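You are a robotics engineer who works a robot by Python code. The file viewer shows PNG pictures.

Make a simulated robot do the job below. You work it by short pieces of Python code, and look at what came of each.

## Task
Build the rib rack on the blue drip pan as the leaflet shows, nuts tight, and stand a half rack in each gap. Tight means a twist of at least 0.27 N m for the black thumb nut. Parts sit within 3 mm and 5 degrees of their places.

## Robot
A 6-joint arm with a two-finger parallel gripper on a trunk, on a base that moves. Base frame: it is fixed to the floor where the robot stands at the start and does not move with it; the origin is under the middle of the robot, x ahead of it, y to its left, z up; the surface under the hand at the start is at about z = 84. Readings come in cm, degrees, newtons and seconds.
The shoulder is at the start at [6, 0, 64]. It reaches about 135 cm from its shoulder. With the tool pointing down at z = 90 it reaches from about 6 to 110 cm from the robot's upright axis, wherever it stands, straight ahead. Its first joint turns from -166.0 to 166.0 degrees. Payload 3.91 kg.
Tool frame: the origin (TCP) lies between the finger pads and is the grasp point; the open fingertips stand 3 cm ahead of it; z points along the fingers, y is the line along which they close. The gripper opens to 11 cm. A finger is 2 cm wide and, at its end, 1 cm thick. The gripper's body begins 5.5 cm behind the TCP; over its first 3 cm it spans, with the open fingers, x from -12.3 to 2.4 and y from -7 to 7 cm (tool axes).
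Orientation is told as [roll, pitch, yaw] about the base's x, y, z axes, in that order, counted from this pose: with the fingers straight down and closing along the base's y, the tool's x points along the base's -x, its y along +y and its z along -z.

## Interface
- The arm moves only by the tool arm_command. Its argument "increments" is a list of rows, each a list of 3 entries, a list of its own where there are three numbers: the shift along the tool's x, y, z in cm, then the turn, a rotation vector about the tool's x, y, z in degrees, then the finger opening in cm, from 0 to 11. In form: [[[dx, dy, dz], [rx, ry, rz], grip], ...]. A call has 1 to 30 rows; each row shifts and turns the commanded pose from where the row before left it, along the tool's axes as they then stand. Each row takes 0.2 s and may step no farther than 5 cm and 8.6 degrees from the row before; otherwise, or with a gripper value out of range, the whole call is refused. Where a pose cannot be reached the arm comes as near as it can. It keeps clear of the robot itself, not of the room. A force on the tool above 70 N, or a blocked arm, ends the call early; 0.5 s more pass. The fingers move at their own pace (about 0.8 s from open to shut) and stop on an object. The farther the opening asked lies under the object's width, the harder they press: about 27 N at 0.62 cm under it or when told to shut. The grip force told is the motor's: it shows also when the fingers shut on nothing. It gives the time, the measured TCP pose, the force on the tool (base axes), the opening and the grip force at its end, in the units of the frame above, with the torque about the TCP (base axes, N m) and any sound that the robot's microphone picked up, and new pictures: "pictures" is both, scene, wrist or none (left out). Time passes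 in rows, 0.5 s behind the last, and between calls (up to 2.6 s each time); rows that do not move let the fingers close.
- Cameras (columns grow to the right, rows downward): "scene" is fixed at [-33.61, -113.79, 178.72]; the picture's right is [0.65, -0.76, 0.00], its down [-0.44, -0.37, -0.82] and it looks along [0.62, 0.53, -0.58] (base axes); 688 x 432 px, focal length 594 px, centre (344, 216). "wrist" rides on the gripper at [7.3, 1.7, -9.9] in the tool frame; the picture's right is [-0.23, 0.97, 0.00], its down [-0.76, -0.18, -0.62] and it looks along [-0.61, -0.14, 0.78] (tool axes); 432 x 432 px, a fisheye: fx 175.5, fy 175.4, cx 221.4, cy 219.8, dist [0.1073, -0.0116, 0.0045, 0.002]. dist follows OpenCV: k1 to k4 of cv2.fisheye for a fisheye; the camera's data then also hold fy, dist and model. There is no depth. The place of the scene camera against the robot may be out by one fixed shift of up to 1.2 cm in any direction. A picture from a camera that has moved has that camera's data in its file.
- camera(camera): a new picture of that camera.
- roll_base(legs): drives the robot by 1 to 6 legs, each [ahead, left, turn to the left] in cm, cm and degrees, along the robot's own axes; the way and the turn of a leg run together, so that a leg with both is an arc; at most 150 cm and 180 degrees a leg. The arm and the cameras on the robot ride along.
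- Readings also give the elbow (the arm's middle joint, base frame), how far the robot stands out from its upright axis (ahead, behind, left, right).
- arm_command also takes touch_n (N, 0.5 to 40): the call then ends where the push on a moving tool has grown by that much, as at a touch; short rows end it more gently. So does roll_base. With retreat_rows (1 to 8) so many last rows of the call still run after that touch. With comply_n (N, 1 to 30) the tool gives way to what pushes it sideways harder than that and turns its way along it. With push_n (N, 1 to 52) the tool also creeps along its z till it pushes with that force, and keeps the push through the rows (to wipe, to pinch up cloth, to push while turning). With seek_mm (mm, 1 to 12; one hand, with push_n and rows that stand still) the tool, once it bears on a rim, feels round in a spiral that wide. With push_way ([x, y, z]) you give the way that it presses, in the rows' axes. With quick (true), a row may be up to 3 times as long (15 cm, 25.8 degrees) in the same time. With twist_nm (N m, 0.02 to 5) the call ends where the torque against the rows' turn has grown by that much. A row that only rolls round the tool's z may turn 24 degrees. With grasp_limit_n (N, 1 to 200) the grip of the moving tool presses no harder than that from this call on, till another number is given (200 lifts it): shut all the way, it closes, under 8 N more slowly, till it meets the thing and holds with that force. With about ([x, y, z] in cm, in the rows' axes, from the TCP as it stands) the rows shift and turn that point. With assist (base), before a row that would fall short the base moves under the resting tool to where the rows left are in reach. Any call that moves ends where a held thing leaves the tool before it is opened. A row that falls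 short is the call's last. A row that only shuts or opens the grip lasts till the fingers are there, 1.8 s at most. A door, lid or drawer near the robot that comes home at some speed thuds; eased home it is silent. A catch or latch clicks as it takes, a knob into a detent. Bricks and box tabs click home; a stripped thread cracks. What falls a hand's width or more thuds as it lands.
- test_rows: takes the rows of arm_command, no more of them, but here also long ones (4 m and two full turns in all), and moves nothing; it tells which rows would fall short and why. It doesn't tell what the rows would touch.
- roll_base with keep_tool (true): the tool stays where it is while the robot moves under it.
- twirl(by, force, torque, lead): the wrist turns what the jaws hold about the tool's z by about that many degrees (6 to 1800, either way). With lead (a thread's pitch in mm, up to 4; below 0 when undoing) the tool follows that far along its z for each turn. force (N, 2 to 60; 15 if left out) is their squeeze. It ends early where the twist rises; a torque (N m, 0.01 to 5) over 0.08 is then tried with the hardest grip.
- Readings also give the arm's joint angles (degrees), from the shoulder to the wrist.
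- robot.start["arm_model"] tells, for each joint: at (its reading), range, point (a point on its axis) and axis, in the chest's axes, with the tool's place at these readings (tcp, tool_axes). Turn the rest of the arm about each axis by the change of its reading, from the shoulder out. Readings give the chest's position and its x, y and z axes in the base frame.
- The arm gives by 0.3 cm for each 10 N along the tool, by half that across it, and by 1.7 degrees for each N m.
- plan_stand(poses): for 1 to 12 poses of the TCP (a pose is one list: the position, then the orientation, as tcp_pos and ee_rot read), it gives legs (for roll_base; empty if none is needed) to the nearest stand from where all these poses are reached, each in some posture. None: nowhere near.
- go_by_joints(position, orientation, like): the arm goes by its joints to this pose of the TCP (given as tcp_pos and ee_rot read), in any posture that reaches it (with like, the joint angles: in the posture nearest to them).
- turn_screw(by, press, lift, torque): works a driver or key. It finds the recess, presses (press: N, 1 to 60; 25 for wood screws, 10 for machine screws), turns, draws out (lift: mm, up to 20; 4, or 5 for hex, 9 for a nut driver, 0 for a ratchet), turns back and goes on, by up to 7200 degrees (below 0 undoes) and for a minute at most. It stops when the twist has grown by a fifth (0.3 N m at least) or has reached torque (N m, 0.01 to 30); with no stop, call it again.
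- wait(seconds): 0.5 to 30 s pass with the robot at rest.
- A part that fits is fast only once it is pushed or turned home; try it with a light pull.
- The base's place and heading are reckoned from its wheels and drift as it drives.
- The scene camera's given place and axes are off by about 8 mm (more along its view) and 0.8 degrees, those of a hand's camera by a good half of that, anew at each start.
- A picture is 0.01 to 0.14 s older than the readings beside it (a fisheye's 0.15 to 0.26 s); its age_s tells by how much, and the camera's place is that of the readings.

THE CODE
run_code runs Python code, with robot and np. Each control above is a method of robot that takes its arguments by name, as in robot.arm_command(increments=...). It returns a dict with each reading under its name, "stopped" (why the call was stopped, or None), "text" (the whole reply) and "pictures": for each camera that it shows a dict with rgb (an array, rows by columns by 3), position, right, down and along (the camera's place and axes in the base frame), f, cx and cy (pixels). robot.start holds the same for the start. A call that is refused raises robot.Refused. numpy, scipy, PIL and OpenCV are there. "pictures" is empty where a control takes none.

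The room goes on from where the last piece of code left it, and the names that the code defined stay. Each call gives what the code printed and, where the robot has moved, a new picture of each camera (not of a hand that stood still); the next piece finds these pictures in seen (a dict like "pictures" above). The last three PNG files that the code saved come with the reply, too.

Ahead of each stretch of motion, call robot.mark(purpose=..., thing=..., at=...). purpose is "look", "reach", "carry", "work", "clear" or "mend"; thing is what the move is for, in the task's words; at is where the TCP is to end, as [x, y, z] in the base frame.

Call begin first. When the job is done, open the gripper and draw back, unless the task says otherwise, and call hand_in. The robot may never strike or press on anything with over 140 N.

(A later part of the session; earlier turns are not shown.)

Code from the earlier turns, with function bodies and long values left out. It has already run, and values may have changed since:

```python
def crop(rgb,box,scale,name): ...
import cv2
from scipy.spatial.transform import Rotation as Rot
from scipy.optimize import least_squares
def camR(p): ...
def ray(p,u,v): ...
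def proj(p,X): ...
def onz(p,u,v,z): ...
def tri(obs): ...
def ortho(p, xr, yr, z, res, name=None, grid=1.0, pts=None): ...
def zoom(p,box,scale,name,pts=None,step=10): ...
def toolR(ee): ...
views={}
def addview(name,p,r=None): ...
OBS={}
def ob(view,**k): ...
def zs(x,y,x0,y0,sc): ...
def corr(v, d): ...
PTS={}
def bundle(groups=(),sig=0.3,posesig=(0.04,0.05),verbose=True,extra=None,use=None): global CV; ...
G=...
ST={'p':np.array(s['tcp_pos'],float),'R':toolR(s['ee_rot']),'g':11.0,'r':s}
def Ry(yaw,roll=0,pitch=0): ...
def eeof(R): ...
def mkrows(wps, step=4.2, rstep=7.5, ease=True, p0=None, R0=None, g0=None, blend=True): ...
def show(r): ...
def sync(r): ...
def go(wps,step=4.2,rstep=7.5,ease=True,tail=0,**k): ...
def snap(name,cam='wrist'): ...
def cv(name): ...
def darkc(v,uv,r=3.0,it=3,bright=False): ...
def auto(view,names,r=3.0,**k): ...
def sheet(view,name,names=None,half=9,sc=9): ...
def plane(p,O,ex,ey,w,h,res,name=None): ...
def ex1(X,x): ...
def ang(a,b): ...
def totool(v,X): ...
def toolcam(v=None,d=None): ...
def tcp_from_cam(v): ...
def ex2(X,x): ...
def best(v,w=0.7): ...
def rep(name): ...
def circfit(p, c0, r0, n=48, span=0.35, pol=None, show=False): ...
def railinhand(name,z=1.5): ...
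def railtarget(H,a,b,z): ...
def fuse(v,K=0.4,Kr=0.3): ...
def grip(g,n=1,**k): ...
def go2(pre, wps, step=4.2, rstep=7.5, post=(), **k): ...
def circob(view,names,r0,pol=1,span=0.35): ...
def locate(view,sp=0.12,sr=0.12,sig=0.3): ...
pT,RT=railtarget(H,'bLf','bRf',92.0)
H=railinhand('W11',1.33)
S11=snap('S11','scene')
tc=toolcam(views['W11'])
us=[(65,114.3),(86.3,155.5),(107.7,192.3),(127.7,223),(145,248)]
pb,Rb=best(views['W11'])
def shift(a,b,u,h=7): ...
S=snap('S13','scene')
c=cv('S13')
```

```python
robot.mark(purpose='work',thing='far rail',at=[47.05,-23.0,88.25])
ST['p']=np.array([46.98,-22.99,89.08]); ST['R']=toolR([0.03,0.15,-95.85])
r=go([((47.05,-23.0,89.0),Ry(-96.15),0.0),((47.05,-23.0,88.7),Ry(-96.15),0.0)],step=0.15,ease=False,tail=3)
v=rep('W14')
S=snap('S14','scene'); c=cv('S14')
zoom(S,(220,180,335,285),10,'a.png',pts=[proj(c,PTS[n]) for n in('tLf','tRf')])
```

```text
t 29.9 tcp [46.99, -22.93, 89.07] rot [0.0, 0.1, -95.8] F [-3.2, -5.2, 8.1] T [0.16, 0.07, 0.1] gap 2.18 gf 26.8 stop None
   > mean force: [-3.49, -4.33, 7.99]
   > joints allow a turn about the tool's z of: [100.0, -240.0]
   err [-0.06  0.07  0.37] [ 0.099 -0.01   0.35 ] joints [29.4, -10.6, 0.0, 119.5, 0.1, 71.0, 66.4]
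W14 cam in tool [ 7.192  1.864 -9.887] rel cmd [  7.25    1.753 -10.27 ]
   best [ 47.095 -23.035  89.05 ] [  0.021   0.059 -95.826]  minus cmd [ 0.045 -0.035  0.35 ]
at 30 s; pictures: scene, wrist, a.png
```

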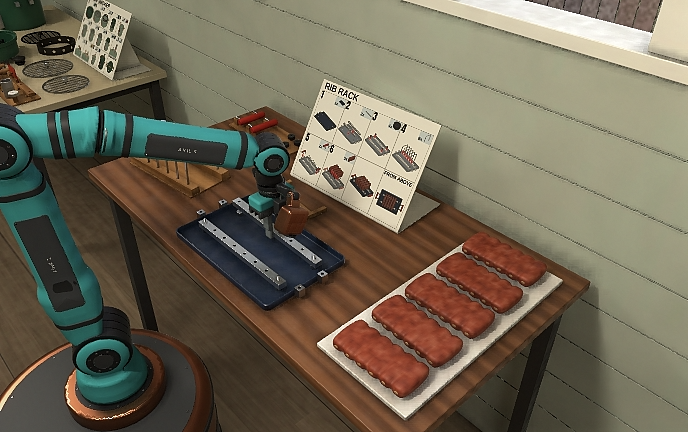

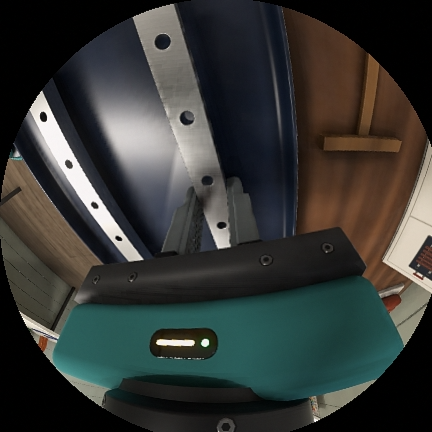

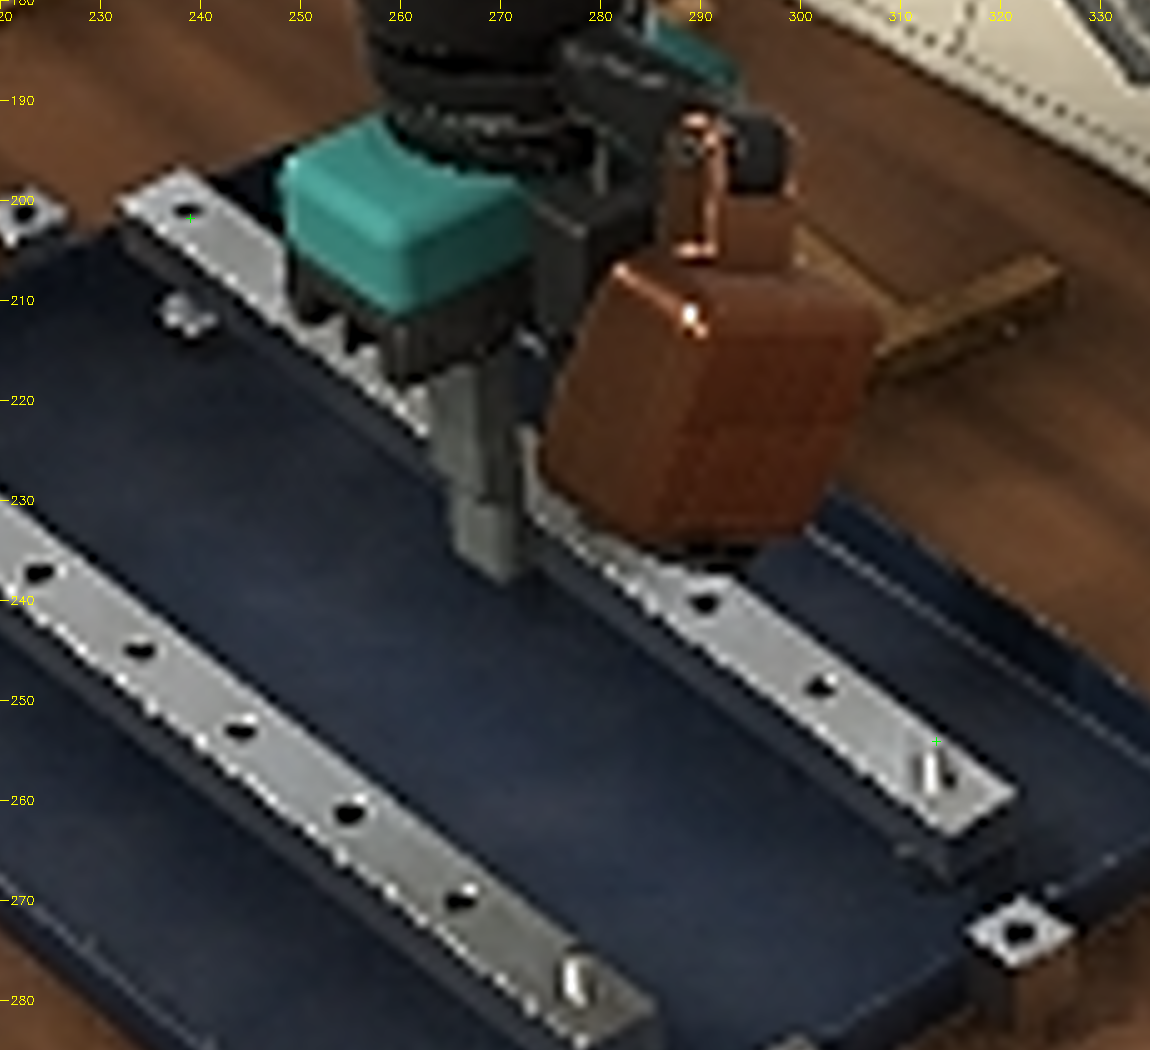

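```python
def fitline(tc,us,xs,z0,r0=0.4,tilt=None):
    U=[]
    for u,x in zip(us,xs):
        z=z0+(0 if tilt is None else tilt*x)
        U.append(proj(tc,circfit(tc,onz(tc,*u,z),r0,pol=1)[0]))
    U=np.array(U); xs=np.array(xs)
    def X(q,xs=xs): return q[:3]+np.outer(xs,np.array([1,q[3],q[4]])/np.linalg.norm([1,q[3],q[4]]))
    so=least_squares(lambda q:(proj(tc,X(q))-U).ravel(),[0,onz(tc,*us[2],z0)[1],z0,0,tilt or 0])
    print(so.x,'rms',np.sqrt(np.mean(so.fun**2))); return so.x,X(so.x,np.array([15.13,-15.13]))
xs=4.283*np.array([2.5,1.5,0.5,-0.5,-1.5])
for nm,us,tl,usA,zA in(('W11',[(165.8,42.6),(187.8,116),(207,179),(221,225.3)],0.0,[(65,114.3),(86.3,155.5),(107.7,192.3),(127.7,223),(145,248)],4.94),
   ('W12',[(165.8,42.6),(187.8,116),(207,179),(221,225.3)],0.0,[(50.5,114.5),(74,161),(98.5,200.5),(121.5,233)],2.95),
   ('W14',[(162.5,41.5),(187,117.5),(207,180.5),(221,225.5)],-0.05,[(43,117),(68,163.5),(94,205),(119,238.5)],2.15)):
    tc=toolcam(views[nm]); print(nm)
    q,E=fitline(tc,us,xs[:4],1.33,tilt=tl); qa,EA=fitline(tc,usA,xs[:len(usA)],zA,0.38)
    print(' ends held',E.ravel(),' ends A',EA.ravel(),' diff',(E-EA).ravel())
for n in('S0','S11','S12','S14'):
    c=cv(n); print(n,[darkc(c,u,2.0) for u in[(238.4,201),(313.6,253.2)]],shift('S0',n,OBS[('S0','kLf')]),shift('S0',n,OBS[('S0','kRf')]))
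print(proj(c,[*PTS['bLf'][:2],88.52]),proj(c,[*PTS['bRf'][:2],88.52]))
zoom(views['S0'],(228,195,252,219),30,'a.png',step=2,pts=[proj(c,PTS['bLf']+[0,0,d]) for d in(0,1.6,2.88,3.2)])
zoom(views['S14'],(228,195,252,219),30,'b.png',step=2,pts=[proj(c,PTS['bLf']+[0,0,d]) for d in(0,1.6,2.88,3.2)])
```

```text
W11
[-0.131 -0.04   1.333  0.005 -0.001] rms 0.033614263459118665
[ -0.319 -11.27    4.926  -0.     -0.002] rms 0.05469439013816423
 ends held [ 14.998   0.041   1.313 -15.261  -0.121   1.352]  ends A [ 14.811 -11.275   4.894 -15.449 -11.265   4.957]  diff [ 0.188 11.316 -3.581  0.188 11.144 -3.604]
W12
[-0.13  -0.037  1.335  0.004 -0.003] rms 0.05754033969893332
[ -0.064 -11.033   2.913   0.014  -0.004] rms 0.03518006112183845
 ends held [ 15.      0.022   1.297 -15.259  -0.095   1.373]  ends A [ 15.064 -10.824   2.846 -15.192 -11.242   2.98 ]  diff [-0.064 10.846 -1.549 -0.067 11.147 -1.607]
W14
[-0.165 -0.033  1.318 -0.    -0.047] rms 0.05542707037406138
[ -0.088 -11.013   2.158   0.004   0.002] rms 0.022245950292447605
 ends held [ 14.948  -0.04    0.603 -15.278  -0.026   2.034]  ends A [ 15.042 -10.95    2.189 -15.218 -11.075   2.127]  diff [-0.094 10.91  -1.587 -0.06  11.05  -0.093]
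S0 [array([238.427, 201.01 ]), array([313.53 , 252.811])] [0. 0.] [0. 0.]
S11 [array([238.923, 200.378]), array([313.447, 253.359])] [-0.021 -0.085] [0.003 0.002]
S12 [array([238.335, 201.034]), array([313.535, 253.062])] [-0.031 -0.087] [0.004 0.   ]
S14 [array([238.688, 201.038]), array([313.857, 252.346])] [-0.024 -0.085] [ 0.017 -0.022]
[238.872 200.826] [313.535 253.065]
at 30 s; pictures: a.png, b.png
```

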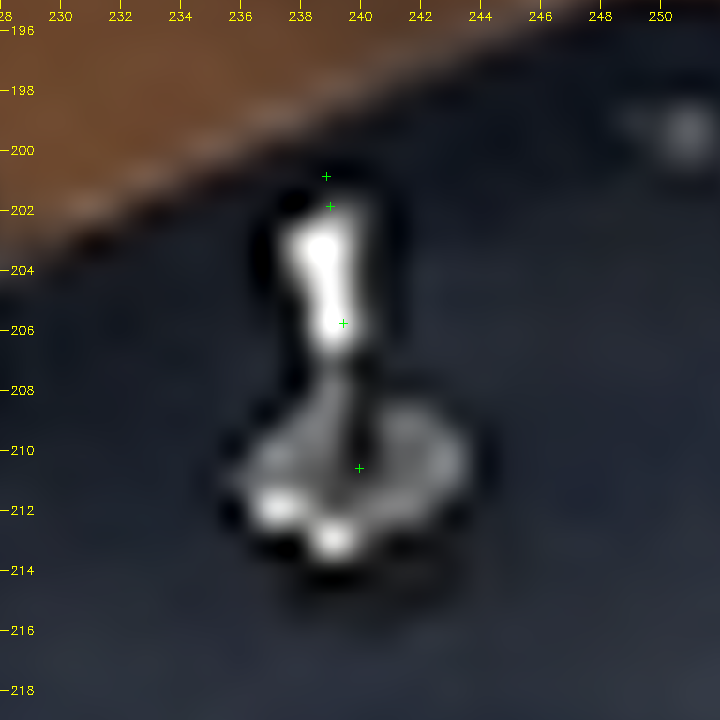

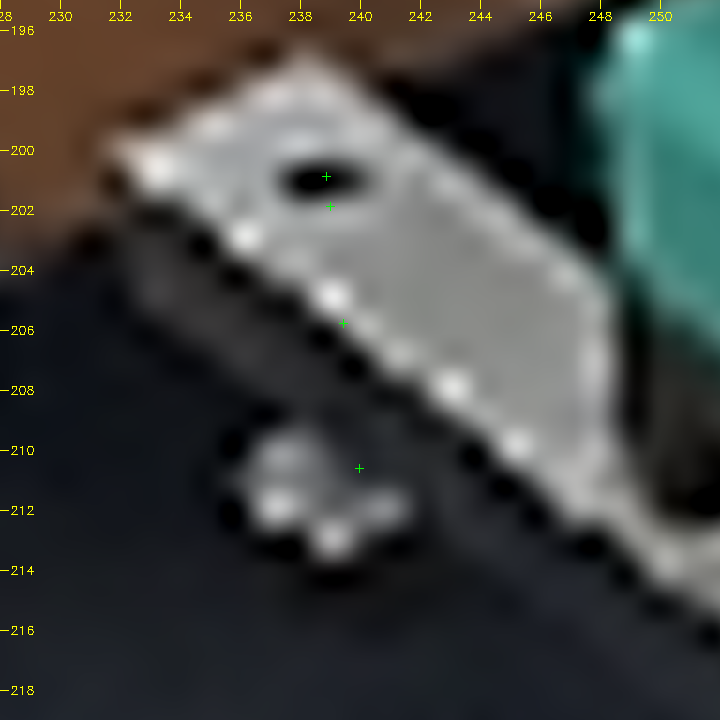

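```python
r=go([((47.05,-23.0,89.2),Ry(-96.15),0.0)],step=0.3,ease=False,tail=2)
v=rep('W15'); tc=toolcam(v)
q,E=fitline(tc,[(162.5,41.5),(187,117.5),(207,180.5),(221,225.5)],xs[:4],1.33,tilt=-0.045); qa,EA=fitline(tc,[(43,117),(68,163.5),(94,205),(119,238.5)],xs[:4],2.25,0.38)
print(' diff',(E-EA).ravel())
```

```text
t 30.9 tcp [47.05, -23.05, 89.24] rot [-0.1, -0.3, -95.8] F [0.0, -0.6, -2.6] T [0.06, -0.02, 0.0] gap 2.18 gf 27.4 stop None
   > mean force: [-0.89, -1.71, -3.36]
   > joints allow a turn about the tool's z of: [100.0, -240.0]
   err [ 0.   -0.05  0.04] [-0.288  0.131  0.35 ] joints [29.3, -10.7, 0.0, 119.4, -0.1, 71.2, 66.7]
W15 cam in tool [ 7.364  1.742 -9.902] rel cmd [ 7.377  1.72  -9.9  ]
   best [ 47.077 -23.009  89.219] [ -0.09   -0.212 -95.892]  minus cmd [ 0.027 -0.009  0.019]
[-0.165 -0.03   1.32  -0.    -0.048] rms 0.053158492006025446
[ -0.102 -11.039   2.194   0.006  -0.001] rms 0.04953788248589034
 diff [-0.08  10.916 -1.577 -0.046 11.102 -0.172]
at 31 s; pictures: scene, wrist
```

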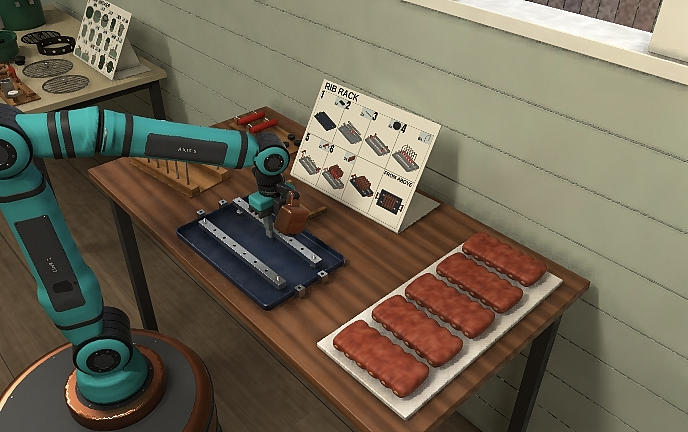

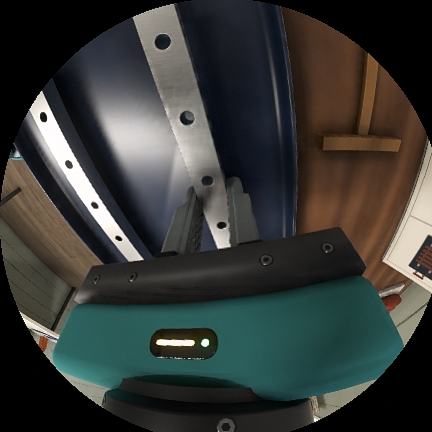

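```python
ST['p']=np.array([47.05,-23.0,89.2]); ST['R']=Ry(-95.85)
r=go([((47.04,-23.04,89.2),Ry(-96.2),0.0),((47.04,-23.04,89.19),Ry(-96.2),0.0),((47.04,-23.04,88.1),Ry(-96.2),0.0)],step=0.12,rstep=0.15,ease=False,touch_n=9,tail=2)
v=rep('W16'); tc=toolcam(v)
S=snap('S16','scene'); c=cv('S16')
zoom(S,(220,180,335,285),10,'a.png',pts=[proj(c,PTS[n]) for n in('tLf','tRf')])
```

```text
t 33.2 tcp [47.12, -23.04, 89.24] rot [-0.2, 0.0, -96.3] F [-0.4, 0.0, -1.9] T [-0.18, 0.02, -0.06] gap 2.18 gf 27.3 stop stopped in row 9: the force on the tool changed by as much as was asked; the commanded pose now lies on the row's line, as far along as the tool got
   > joints allow a turn about the tool's z of: [100.0, -240.0]
   > stopped in row 9: the force on the tool changed by as much as was asked; the commanded pose now lies on the row's line, as far along as the tool got
W16 cam in tool [ 7.333  1.682 -9.766] rel cmd [ 7.333  1.682 -9.766]
   best [ 47.111 -23.032  89.133] [ -0.191  -0.011 -96.275]  minus cmd [-0.009  0.008 -0.107]
at 33 s; pictures: scene, wrist, a.png
```

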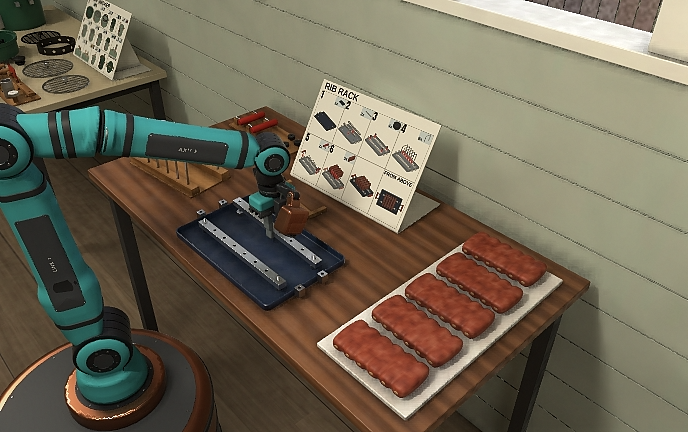

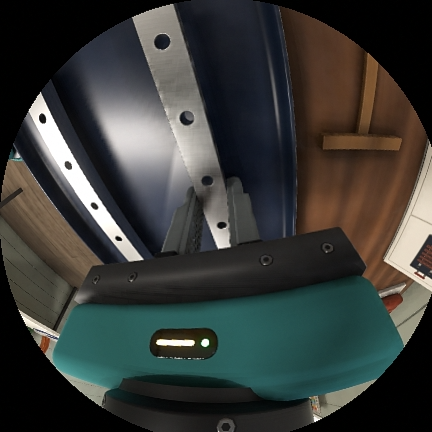

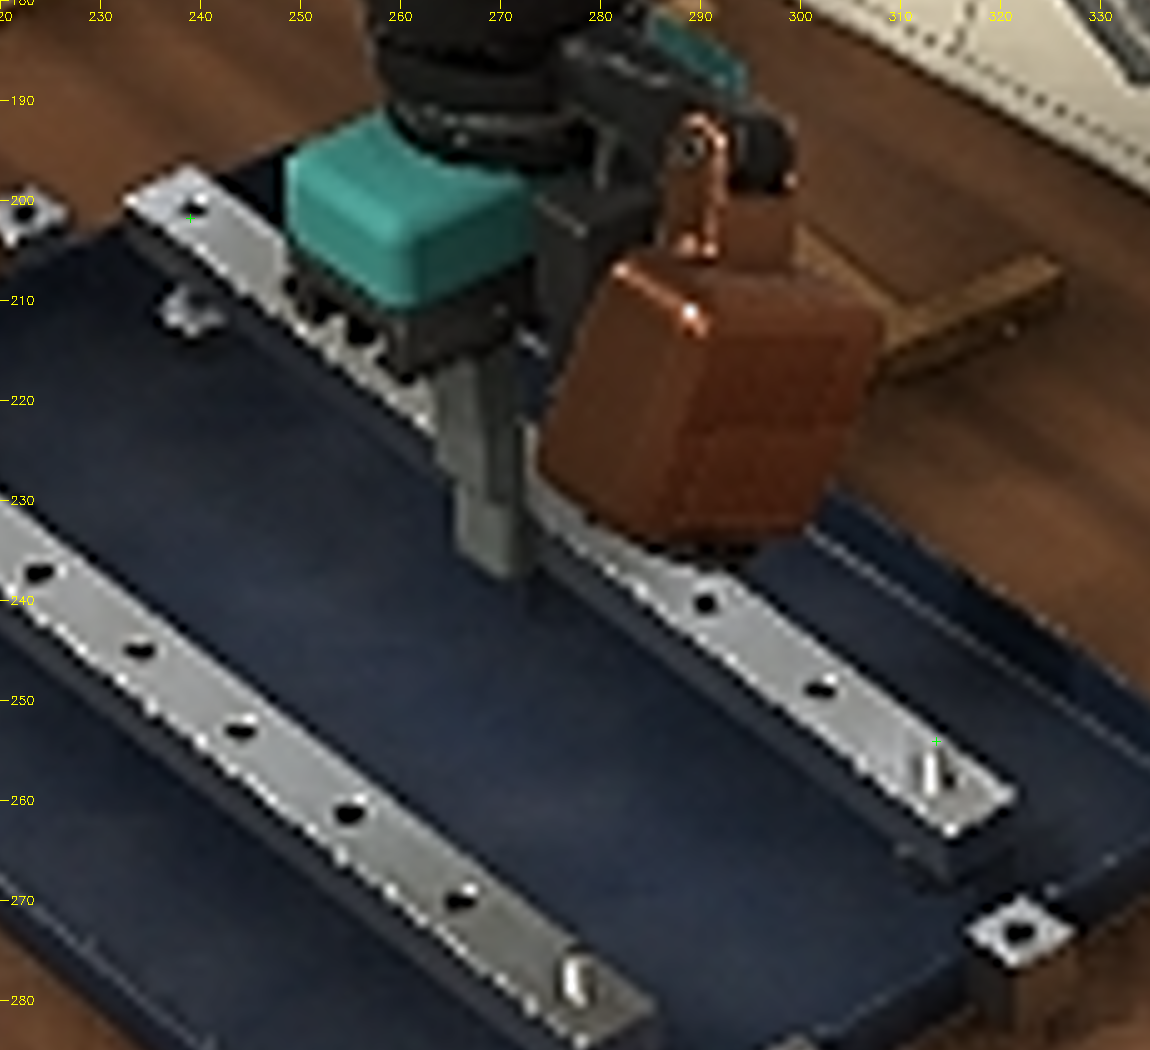

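```python
q,E=fitline(tc,[(162.5,41.5),(187,117.5),(207,180.5),(221,225.5)],xs[:4],1.33,tilt=-0.045); qa,EA=fitline(tc,[(43,118),(68,164.5),(94,205.5),(119,238.5)],xs[:4],2.25,0.38)
print(' diff',(E-EA).ravel())
print(darkc(c,(238.9,201),2.0),[shift('S0','S16',OBS[('S0',n)]) for n in('kLf','kRf','kRn','kLn')])
zoom(views['W4'],(52,182,98,226),22,'a.png',step=5)
zoom(views['S16'],(300,245,328,273),28,'b.png',step=2)
```

```text
[-0.165 -0.028  1.312 -0.002 -0.05 ] rms 0.050226761840725116
[ -0.152 -11.112   2.201  -0.002  -0.003] rms 0.03943299409226817
 diff [-0.032 11.081 -1.598  0.006 11.086 -0.179]
[239.292 200.949] [array([-0.041, -0.101]), array([ 0.012, -0.032]), array([-0.09 ,  0.038]), array([ 0.05 , -0.142])]
at 33 s; pictures: a.png, b.png
```

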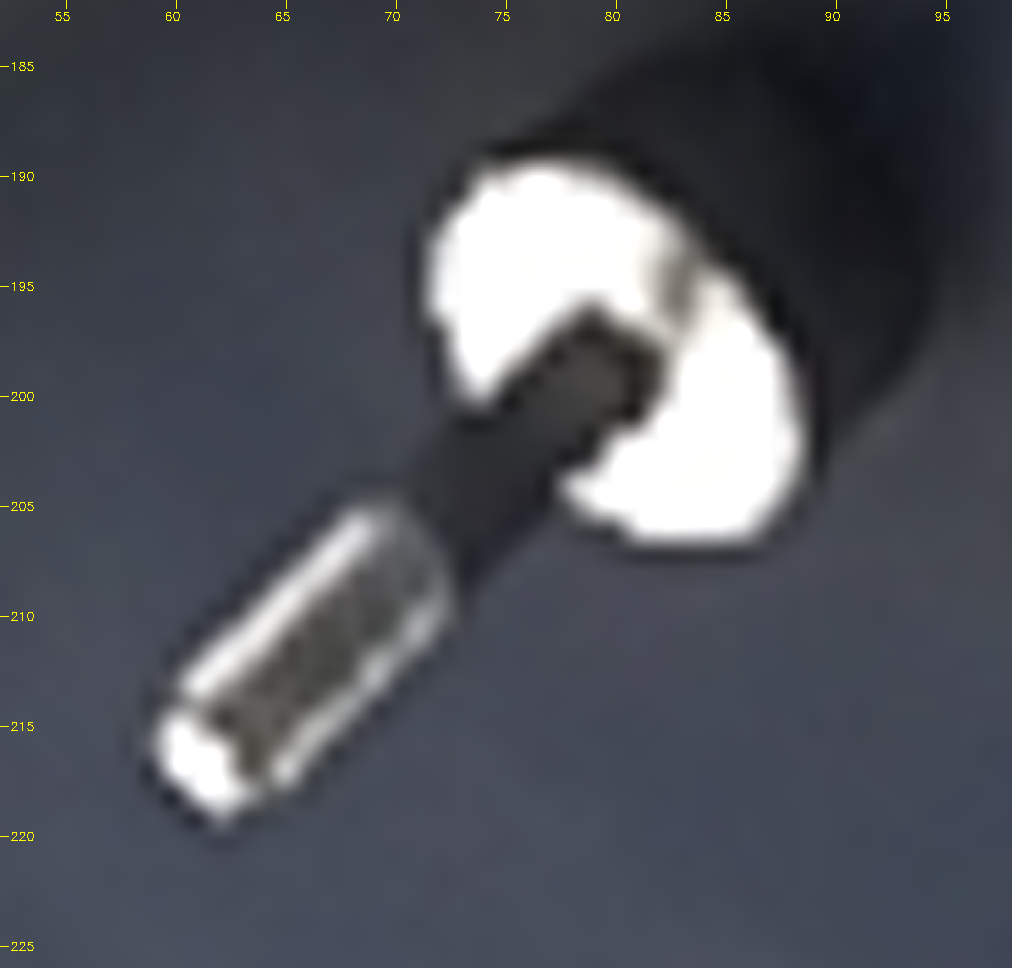

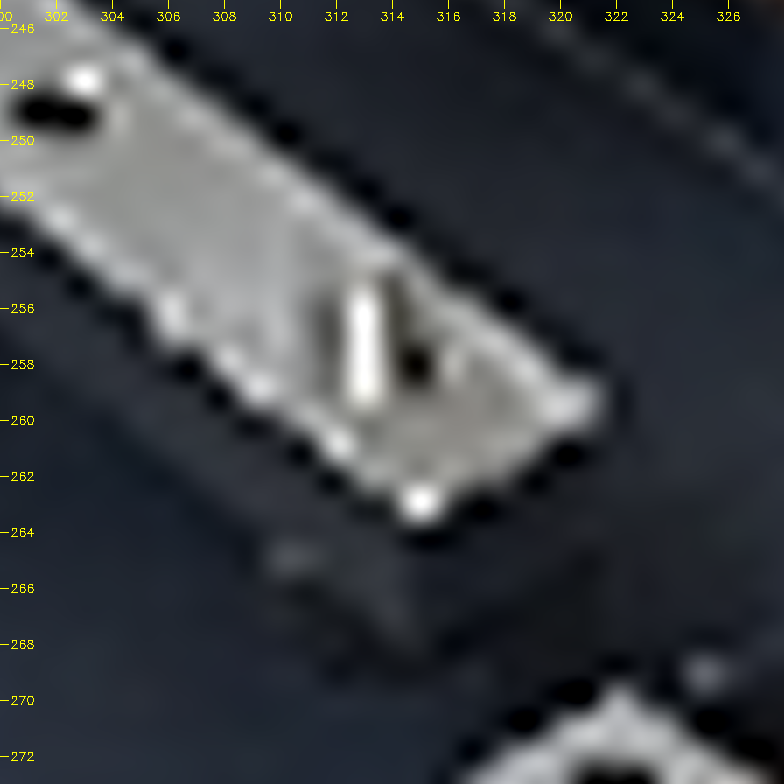

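```python
def spiral(c0,rad,turns=2,n=8,g=0.0,R=None,a0=0):
    R=ST['R'] if R is None else R; rows=[]; prev=np.zeros(3); N=turns*n
    for i in range(1,N+1):
        rr=rad*min(1,0.45+i/N); a=a0+2*np.pi*i/n
        q=np.array([c0[0]+rr*np.cos(a),c0[1]+rr*np.sin(a),0]); rows.append([(R.T@(q-prev)).tolist(),[0,0,0],g]); prev=q
    q=np.array([c0[0],c0[1],0]); rows.append([(R.T@(q-prev)).tolist(),[0,0,0],g])
    return rows
ST['p'],ST['R']=best(views['W16'])
rows=spiral((-0.05,0.0),0.17,2,8,a0=np.pi/2)+[[[0,0,0],[0,0,0],0.0]]*2
r=robot.arm_command(increments=rows,push_n=6,grasp_limit_n=10); show(r); sync(r)
v=rep('W17'); tc=toolcam(v)
S=snap('S17','scene'); c=cv('S17')
zoom(S,(220,180,335,285),10,'a.png',pts=[proj(c,PTS[n]) for n in('tLf','tRf')])
```

```text
t 37.4 tcp [47.05, -23.03, 88.34] rot [0.0, -0.4, -96.2] F [0.5, 0.8, 2.7] T [0.18, 0.03, 0.08] gap 2.2 gf 11.2 stop None
   > mean force: [1.16, 1.72, 3.03]
   > joints allow a turn about the tool's z of: [100.0, -240.0]
W17 cam in tool [ 7.499  1.793 -9.943] rel cmd [ 7.499  1.793 -9.943]
   best [ 47.128 -22.91   88.353] [  0.049  -0.391 -96.271]  minus cmd [0.078 0.12  0.013]
at 37 s; pictures: scene, wrist, a.png
```

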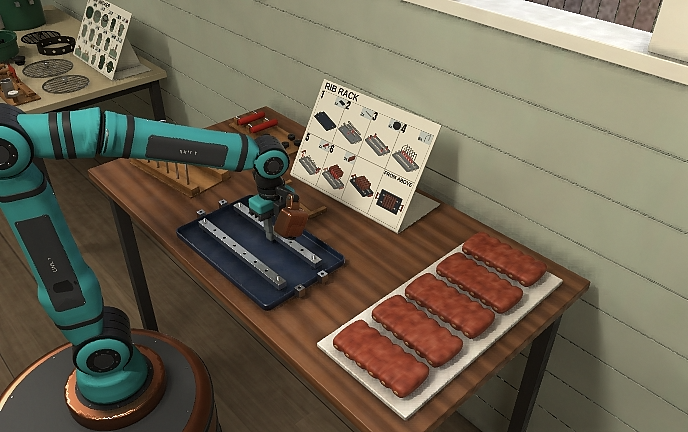

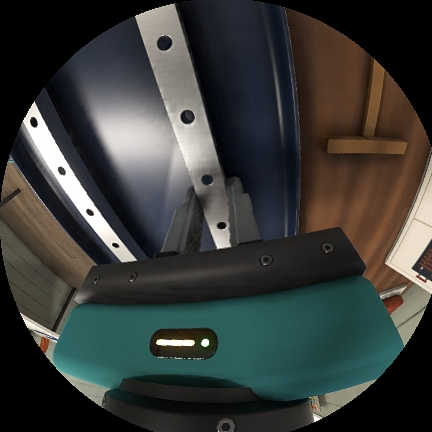

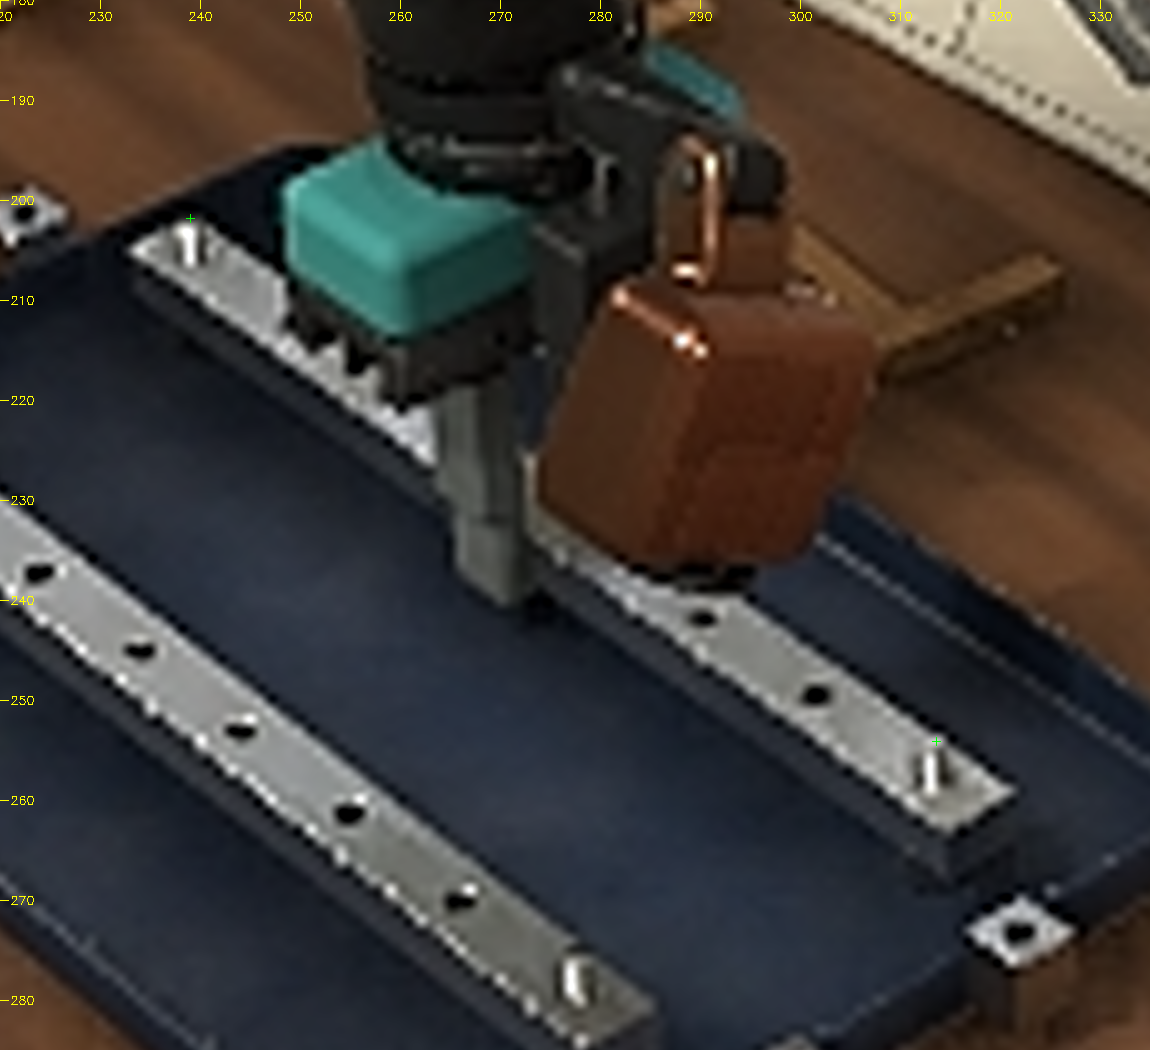

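```python
q,E=fitline(tc,[(164.5,43),(187.8,116),(207,179),(221,225.3)],xs[:4],1.33,tilt=0.0); qa,EA=fitline(tc,[(34,121.5),(62.5,171),(90,212.5),(115.5,245)],xs[:4],1.35,0.38)
print(' diff',(E-EA).ravel())
print([shift('S0','S17',OBS[('S0',n)]) for n in('kLf','kRf','kRn','kLn')])
zoom(views['S0'],(225,100,305,160),14,'a.png')
print({n:PTS[n] for n in('n0','n1','n2','n3')})
```

```text
[-0.136 -0.033  1.332 -0.002 -0.008] rms 0.06519200064736455
[ -0.239 -11.11    1.318   0.002  -0.011] rms 0.03423442830216391
 diff [ 0.104 11.026  0.048  0.103 11.127 -0.021]
[array([-0.04 , -0.091]), array([ 0.009, -0.03 ]), array([-0.092,  0.045]), array([ 0.049, -0.135])]
{'n0': array([82.791, 17.193, 85.925]), 'n1': array([88.009, 10.77 , 85.926]), 'n2': array([82.959,  8.621, 85.923]), 'n3': array([86.479,  6.516, 85.924])}
at 37 s; pictures: a.png
```

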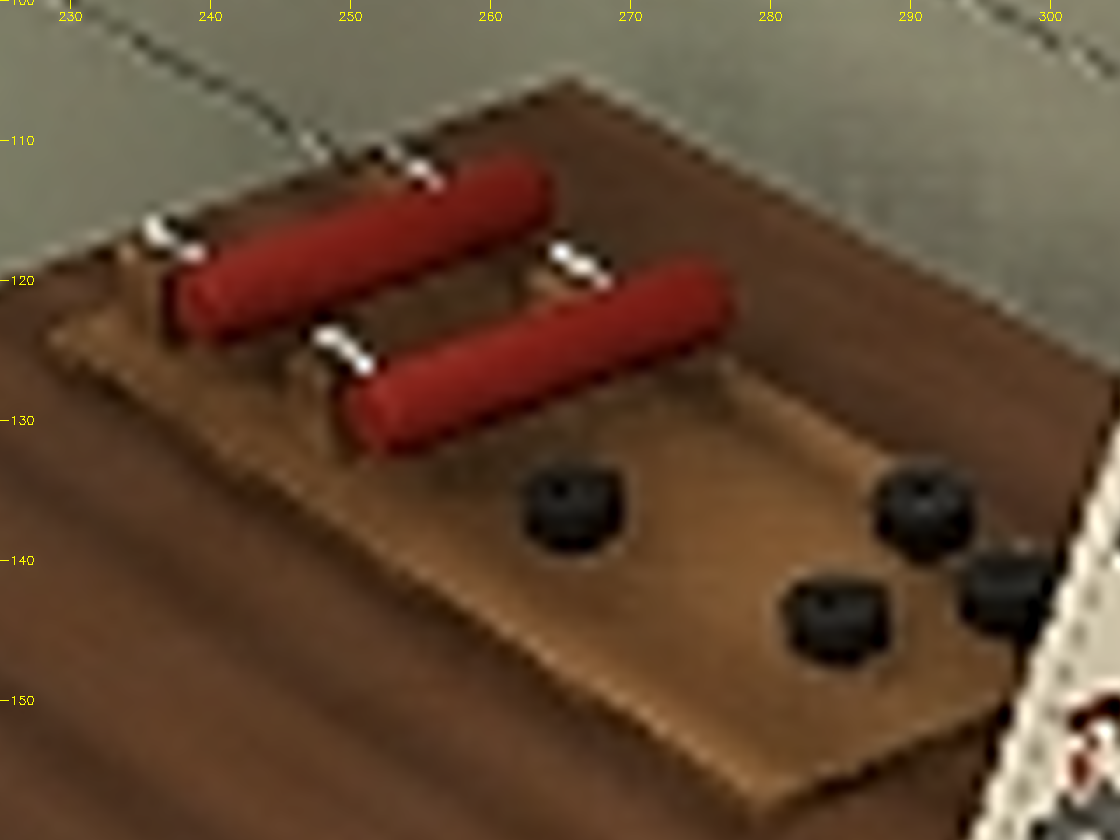

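```python
X,e=tri([(cv('S0'),251.6,129.5),(cv('W1'),374.3,67.7)]); print('bar end',X,e)
Sc=cv('S0')
for u in[(251.6,129.5),(275.3,121),(239.2,121.5),(262.6,113.7)]: print(onz(Sc,*u,X[2]))
for u in[(247.8,123.8),(264.8,117.7),(235.7,116),(253,110.5)]: print('leg',onz(Sc,*u,X[2]))
c=cv('W1'); print(circfit(c,PTS['n0'],1.2,pol=1))
for u in[(333.5,152.4),(374.5,164)]: print('tray',onz(c,*u,84.6))
print('tray S',onz(Sc,279.8,157.3,84.6), tri([(Sc,279.8,157.0),(c,333.5,152.4)]))
print('table corner',onz(Sc,265.7,105.6,84.0))
```

```text
bar end [80.619 21.704 87.087] [array([-0.189,  0.208]), array([0.552, 0.208])]
[80.757 21.76  87.087]
[90.237 20.272 87.087]
[81.966 29.166 87.087]
[91.259 27.524 87.087]
leg [82.721 25.734 87.087]
leg [89.624 24.733 87.087]
leg [83.961 33.168 87.087]
leg [90.795 31.86  87.087]
(array([82.401, 17.097, 85.925]), np.float64(1.4915947922718547), np.float64(0.12540136900577065))
tray [76.936  5.347 84.6  ]
tray [88.799  3.409 84.6  ]
tray S [76.919  5.015 84.6  ] (array([77.106,  5.28 , 84.47 ]), [array([-0.154,  0.159]), array([0.32 , 0.161])])
table corner [100.868  36.246  84.   ]
at 37 s; pictures: none, as the robot has not moved
```

```python
robot.mark(purpose='clear',thing='far rail',at=[47.1,-23.0,93])
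grip(3.7,grasp_limit_n=200)
ST['p']=np.array([47.08,-22.98,88.3]); ST['R']=toolR([0.03,-0.25,-96.25])
robot.mark(purpose='reach',thing='first black thumb nut',at=[82.8,17.2,87.9])
n0=PTS['n0']
wps=[((47.1,-23.0,91.5),Ry(-96.2),3.7),((50,-19,96),Ry(-80),3.7),((63,-3,98),Ry(-8),3.7),((79,14,96),Ry(65),3.7),((n0[0],n0[1],92.5),Ry(81),3.7)]
rows,_,_,_=mkrows(wps,4.6,8.3); print(len(rows),robot.test_rows(increments=rows)['text'])
r=go(wps,4.6,8.3,tail=1)
v=rep('W18')
zoom(v,(20,0,432,300),3,'a.png',step=20,pts=[proj(cv('W18'),PTS[n]) for n in('n0','n1','n2','n3')])
```

```text
t 38.4 tcp [47.06, -23.02, 88.33] rot [-0.1, -0.4, -96.3] F [0.1, 0.0, -0.6] T [-0.05, 0.02, 0.02] gap 3.7 gf 0.1 stop None
   > mean force: [0.25, -0.33, -0.56]
   > joints allow a turn about the tool's z of: [100.0, -240.0]
24 every row is in reach
t 44.7 tcp [82.82, 17.24, 92.57] rot [-0.2, -0.1, 80.8] F [0.9, 0.9, -0.2] T [0.0, -0.01, 0.04] gap 3.7 gf 0.1 stop None
   > joints allow a turn about the tool's z of: [240.0, -100.0]
   err [0.029 0.047 0.07 ] [ 0.067 -0.213 -0.2  ] joints [-12.6, 18.8, 0.0, 81.3, 0.0, 79.4, -68.2]
W18 cam in tool [ 7.324  1.573 -9.848] rel cmd [ 7.285  1.611 -9.9  ]
   best [82.903 17.222 92.518] [-0.154 -0.088 80.793]  minus cmd [0.112 0.029 0.018]
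at 45 s; pictures: scene, wrist, a.png
```

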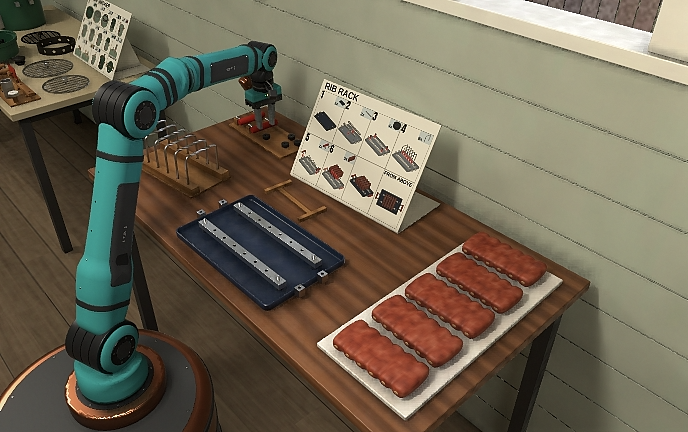

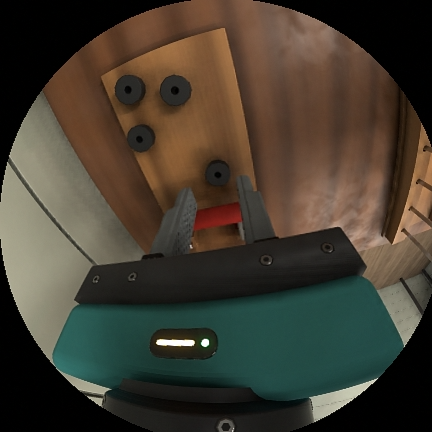

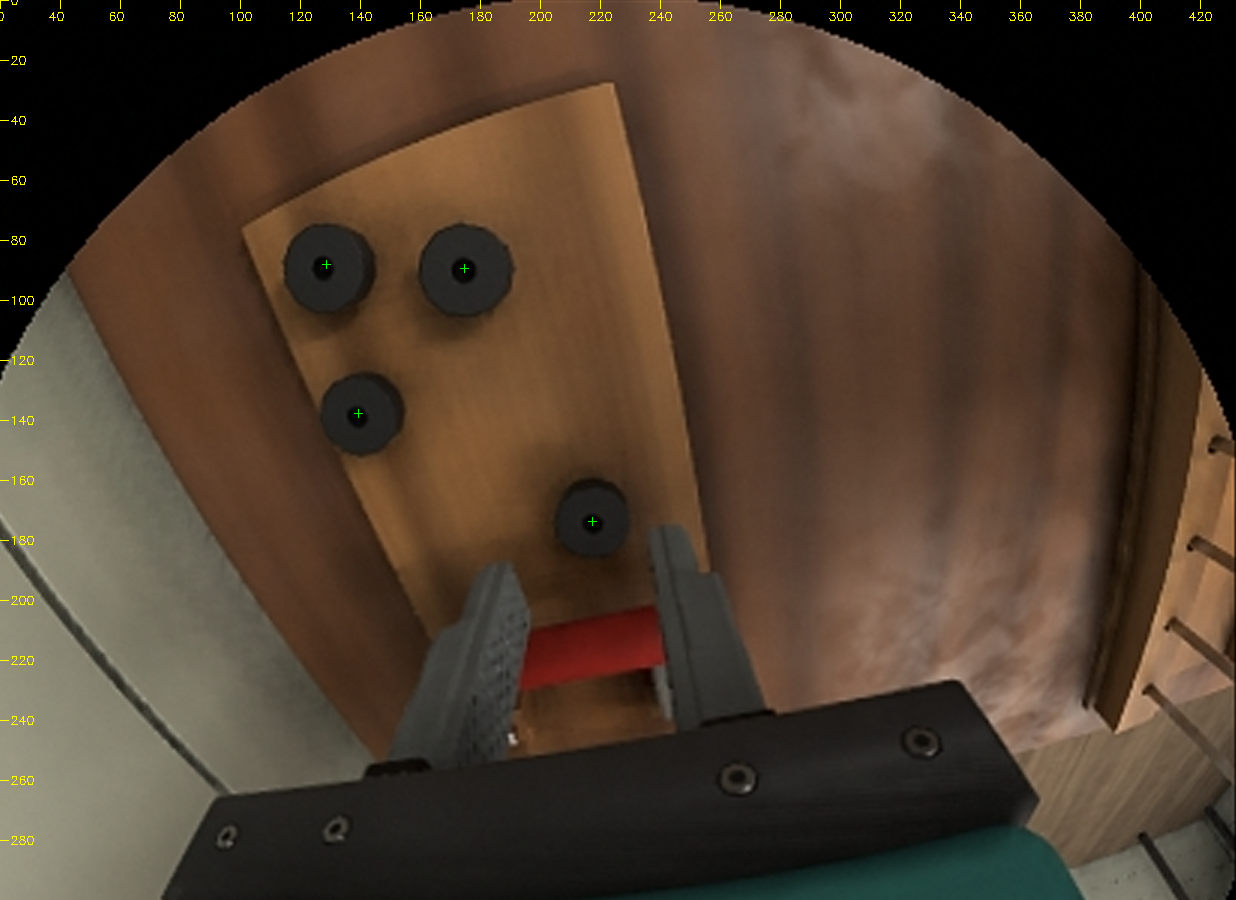

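```python
circob('W18',['n0','n1','n2','n3'],0.3,span=0.5)
ob('W18',tr0=(224.3,27.5),tr1=(100.8,76.3)); ob('W1',tr0=(333.3,152.3),tr1=(374.5,164.2))
G.append(['tr0','tr1'])
del OBS[('W0','hn5')]
bundle(G,verbose=1,extra=ex2,posesig=(0.09,0.11))
for n in('n0','n1','n2','n3','tr0','tr1','bLf','bLn','bRf','bRn','tLf'): print(n,PTS[n])
c=cv('W18'); print(circfit(c,PTS['n2'],1.25,pol=1,span=0.2))
im=np.clip(views['W18']['rgb'].astype(float)*2.5,0,255).astype(np.uint8)
zoom(im,(105,65,240,195),8,'a.png')
print(locate('W18'))
```

```text
n0 [0.048 0.087 0.   ] 0.332 0.024
n1 [0.096 0.066 0.   ] 0.332 0.013
n2 [0.055 0.046 0.   ] 0.342 0.01
n3 [0.144 0.033 0.   ] 0.335 0.009
scene [-0.861  0.181 -0.968  0.661 -0.529  0.381] [0.368 0.321 0.375 0.107 0.122 0.106]
wrist [ 0.532  0.154  0.321 -0.022  0.056 -0.247] [0.037 0.041 0.075 0.095 0.101 0.105]
 pose W0 [-0.007, -0.028, -0.032, -0.042, 0.012, -0.076]
 pose W1 [0.074, -0.016, 0.019, -0.002, -0.13, 0.148]
 pose W18 [0.029, -0.029, 0.006, -0.015, 0.016, -0.022]
 pose W2 [0.062, 0.023, 0.009, -0.005, -0.039, -0.057]
 pose W3 [-0.009, 0.038, -0.052, 0.017, 0.004, 0.022]
 pose W4 [-0.002, -0.037, -0.044, -0.011, 0.027, 0.056]
 pose W9 [-0.039, -0.008, 0.051, 0.025, 0.075, -0.074]
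S0 n 44 rms 0.18 worst hf0 0.86
W0 n 31 rms 0.10 worst B2 0.28
W1 n 23 rms 0.15 worst tr1 0.49
W2 n 22 rms 0.09 worst tLn 0.28
W3 n 16 rms 0.08 worst tLf 0.19
W4 n 7 rms 0.08 worst bLn 0.15
W9 n 6 rms 0.11 worst B1 0.28
W18 n 6 rms 0.07 worst tr1 0.16
n0 [82.805 17.26  85.903]
n1 [88.066 10.823 85.902]
n2 [82.979  8.656 85.9  ]
n3 [86.579  6.54  85.899]
tr0 [77.152  5.35  84.394]
tr1 [88.981  3.522 84.397]
bLf [48.656 -8.03  85.311]
bLn [37.722 -6.856 85.313]
bRf [ 45.423 -38.146  85.318]
bRn [ 34.49  -36.973  85.32 ]
tLf [48.655 -8.033 88.225]
(array([83.005,  8.716, 85.9  ]), np.float64(1.3345133532109081), np.float64(0.024908135239322365))
locate [82.889 17.202 92.47 ] [-0.16  -0.081 80.761] d [-0.013 -0.02  -0.049 -0.008 -0.005 -0.032] rms 0.062861747445666
(array([82.889, 17.202, 92.47 ]), array([[-0.161, -0.987,  0.003],
       [-0.987,  0.161,  0.001],
       [-0.001, -0.003, -1.   ]]))
at 45 s; pictures: a.png
```

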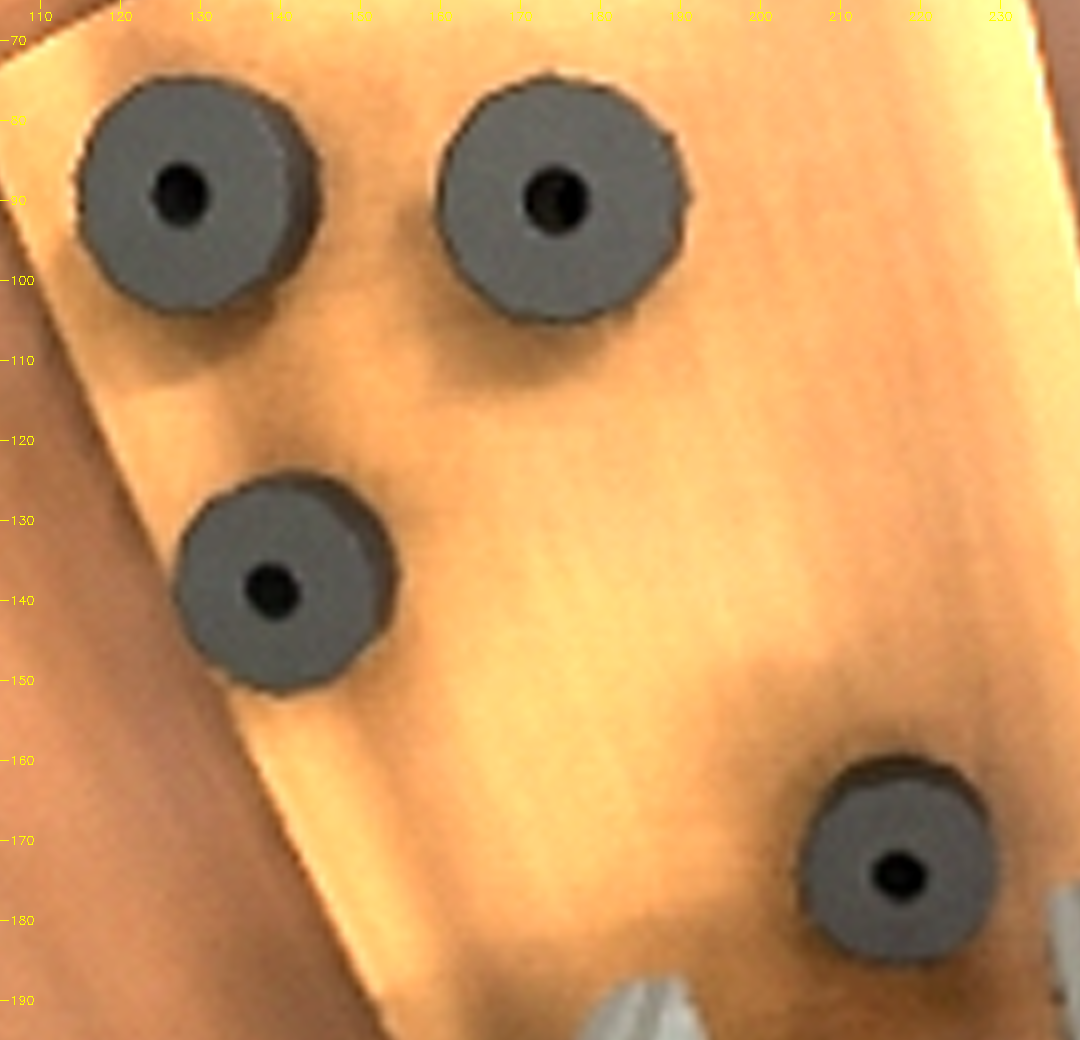

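```python
pl,Rl=views['W18']['pose']; ST['p']=pl*0.8+0.2*ST['p']; ST['R']=Rot.from_matrix(np.array([Rl,ST['R']])).mean().as_matrix()
n0=PTS['n0']
r=go2([],[((n0[0],n0[1],87.78),Ry(81),3.7)],step=2.2,post=[0.0])
v=rep('W19'); tc=toolcam(v)
zoom(np.clip(v['rgb'].astype(float)*1.8,0,255).astype(np.uint8),(160,150,270,250),9,'a.png',pts=[proj(tc,[0,0,1.88])])
```

```text
t 46.8 tcp [82.66, 17.32, 87.79] rot [0.0, 0.0, 80.9] F [-1.2, 0.7, 2.3] T [-0.01, 0.02, 0.0] gap 2.44 gf 26.8 stop None
   > joints allow a turn about the tool's z of: [240.0, -100.0]
W19 cam in tool [ 7.389  1.683 -9.87 ] rel cmd [ 7.35   1.848 -9.88 ]
   best [82.672 17.267 87.754] [-0.01   0.009 80.828]  minus cmd [-0.133  0.006 -0.026]
at 47 s; pictures: scene, wrist, a.png
```

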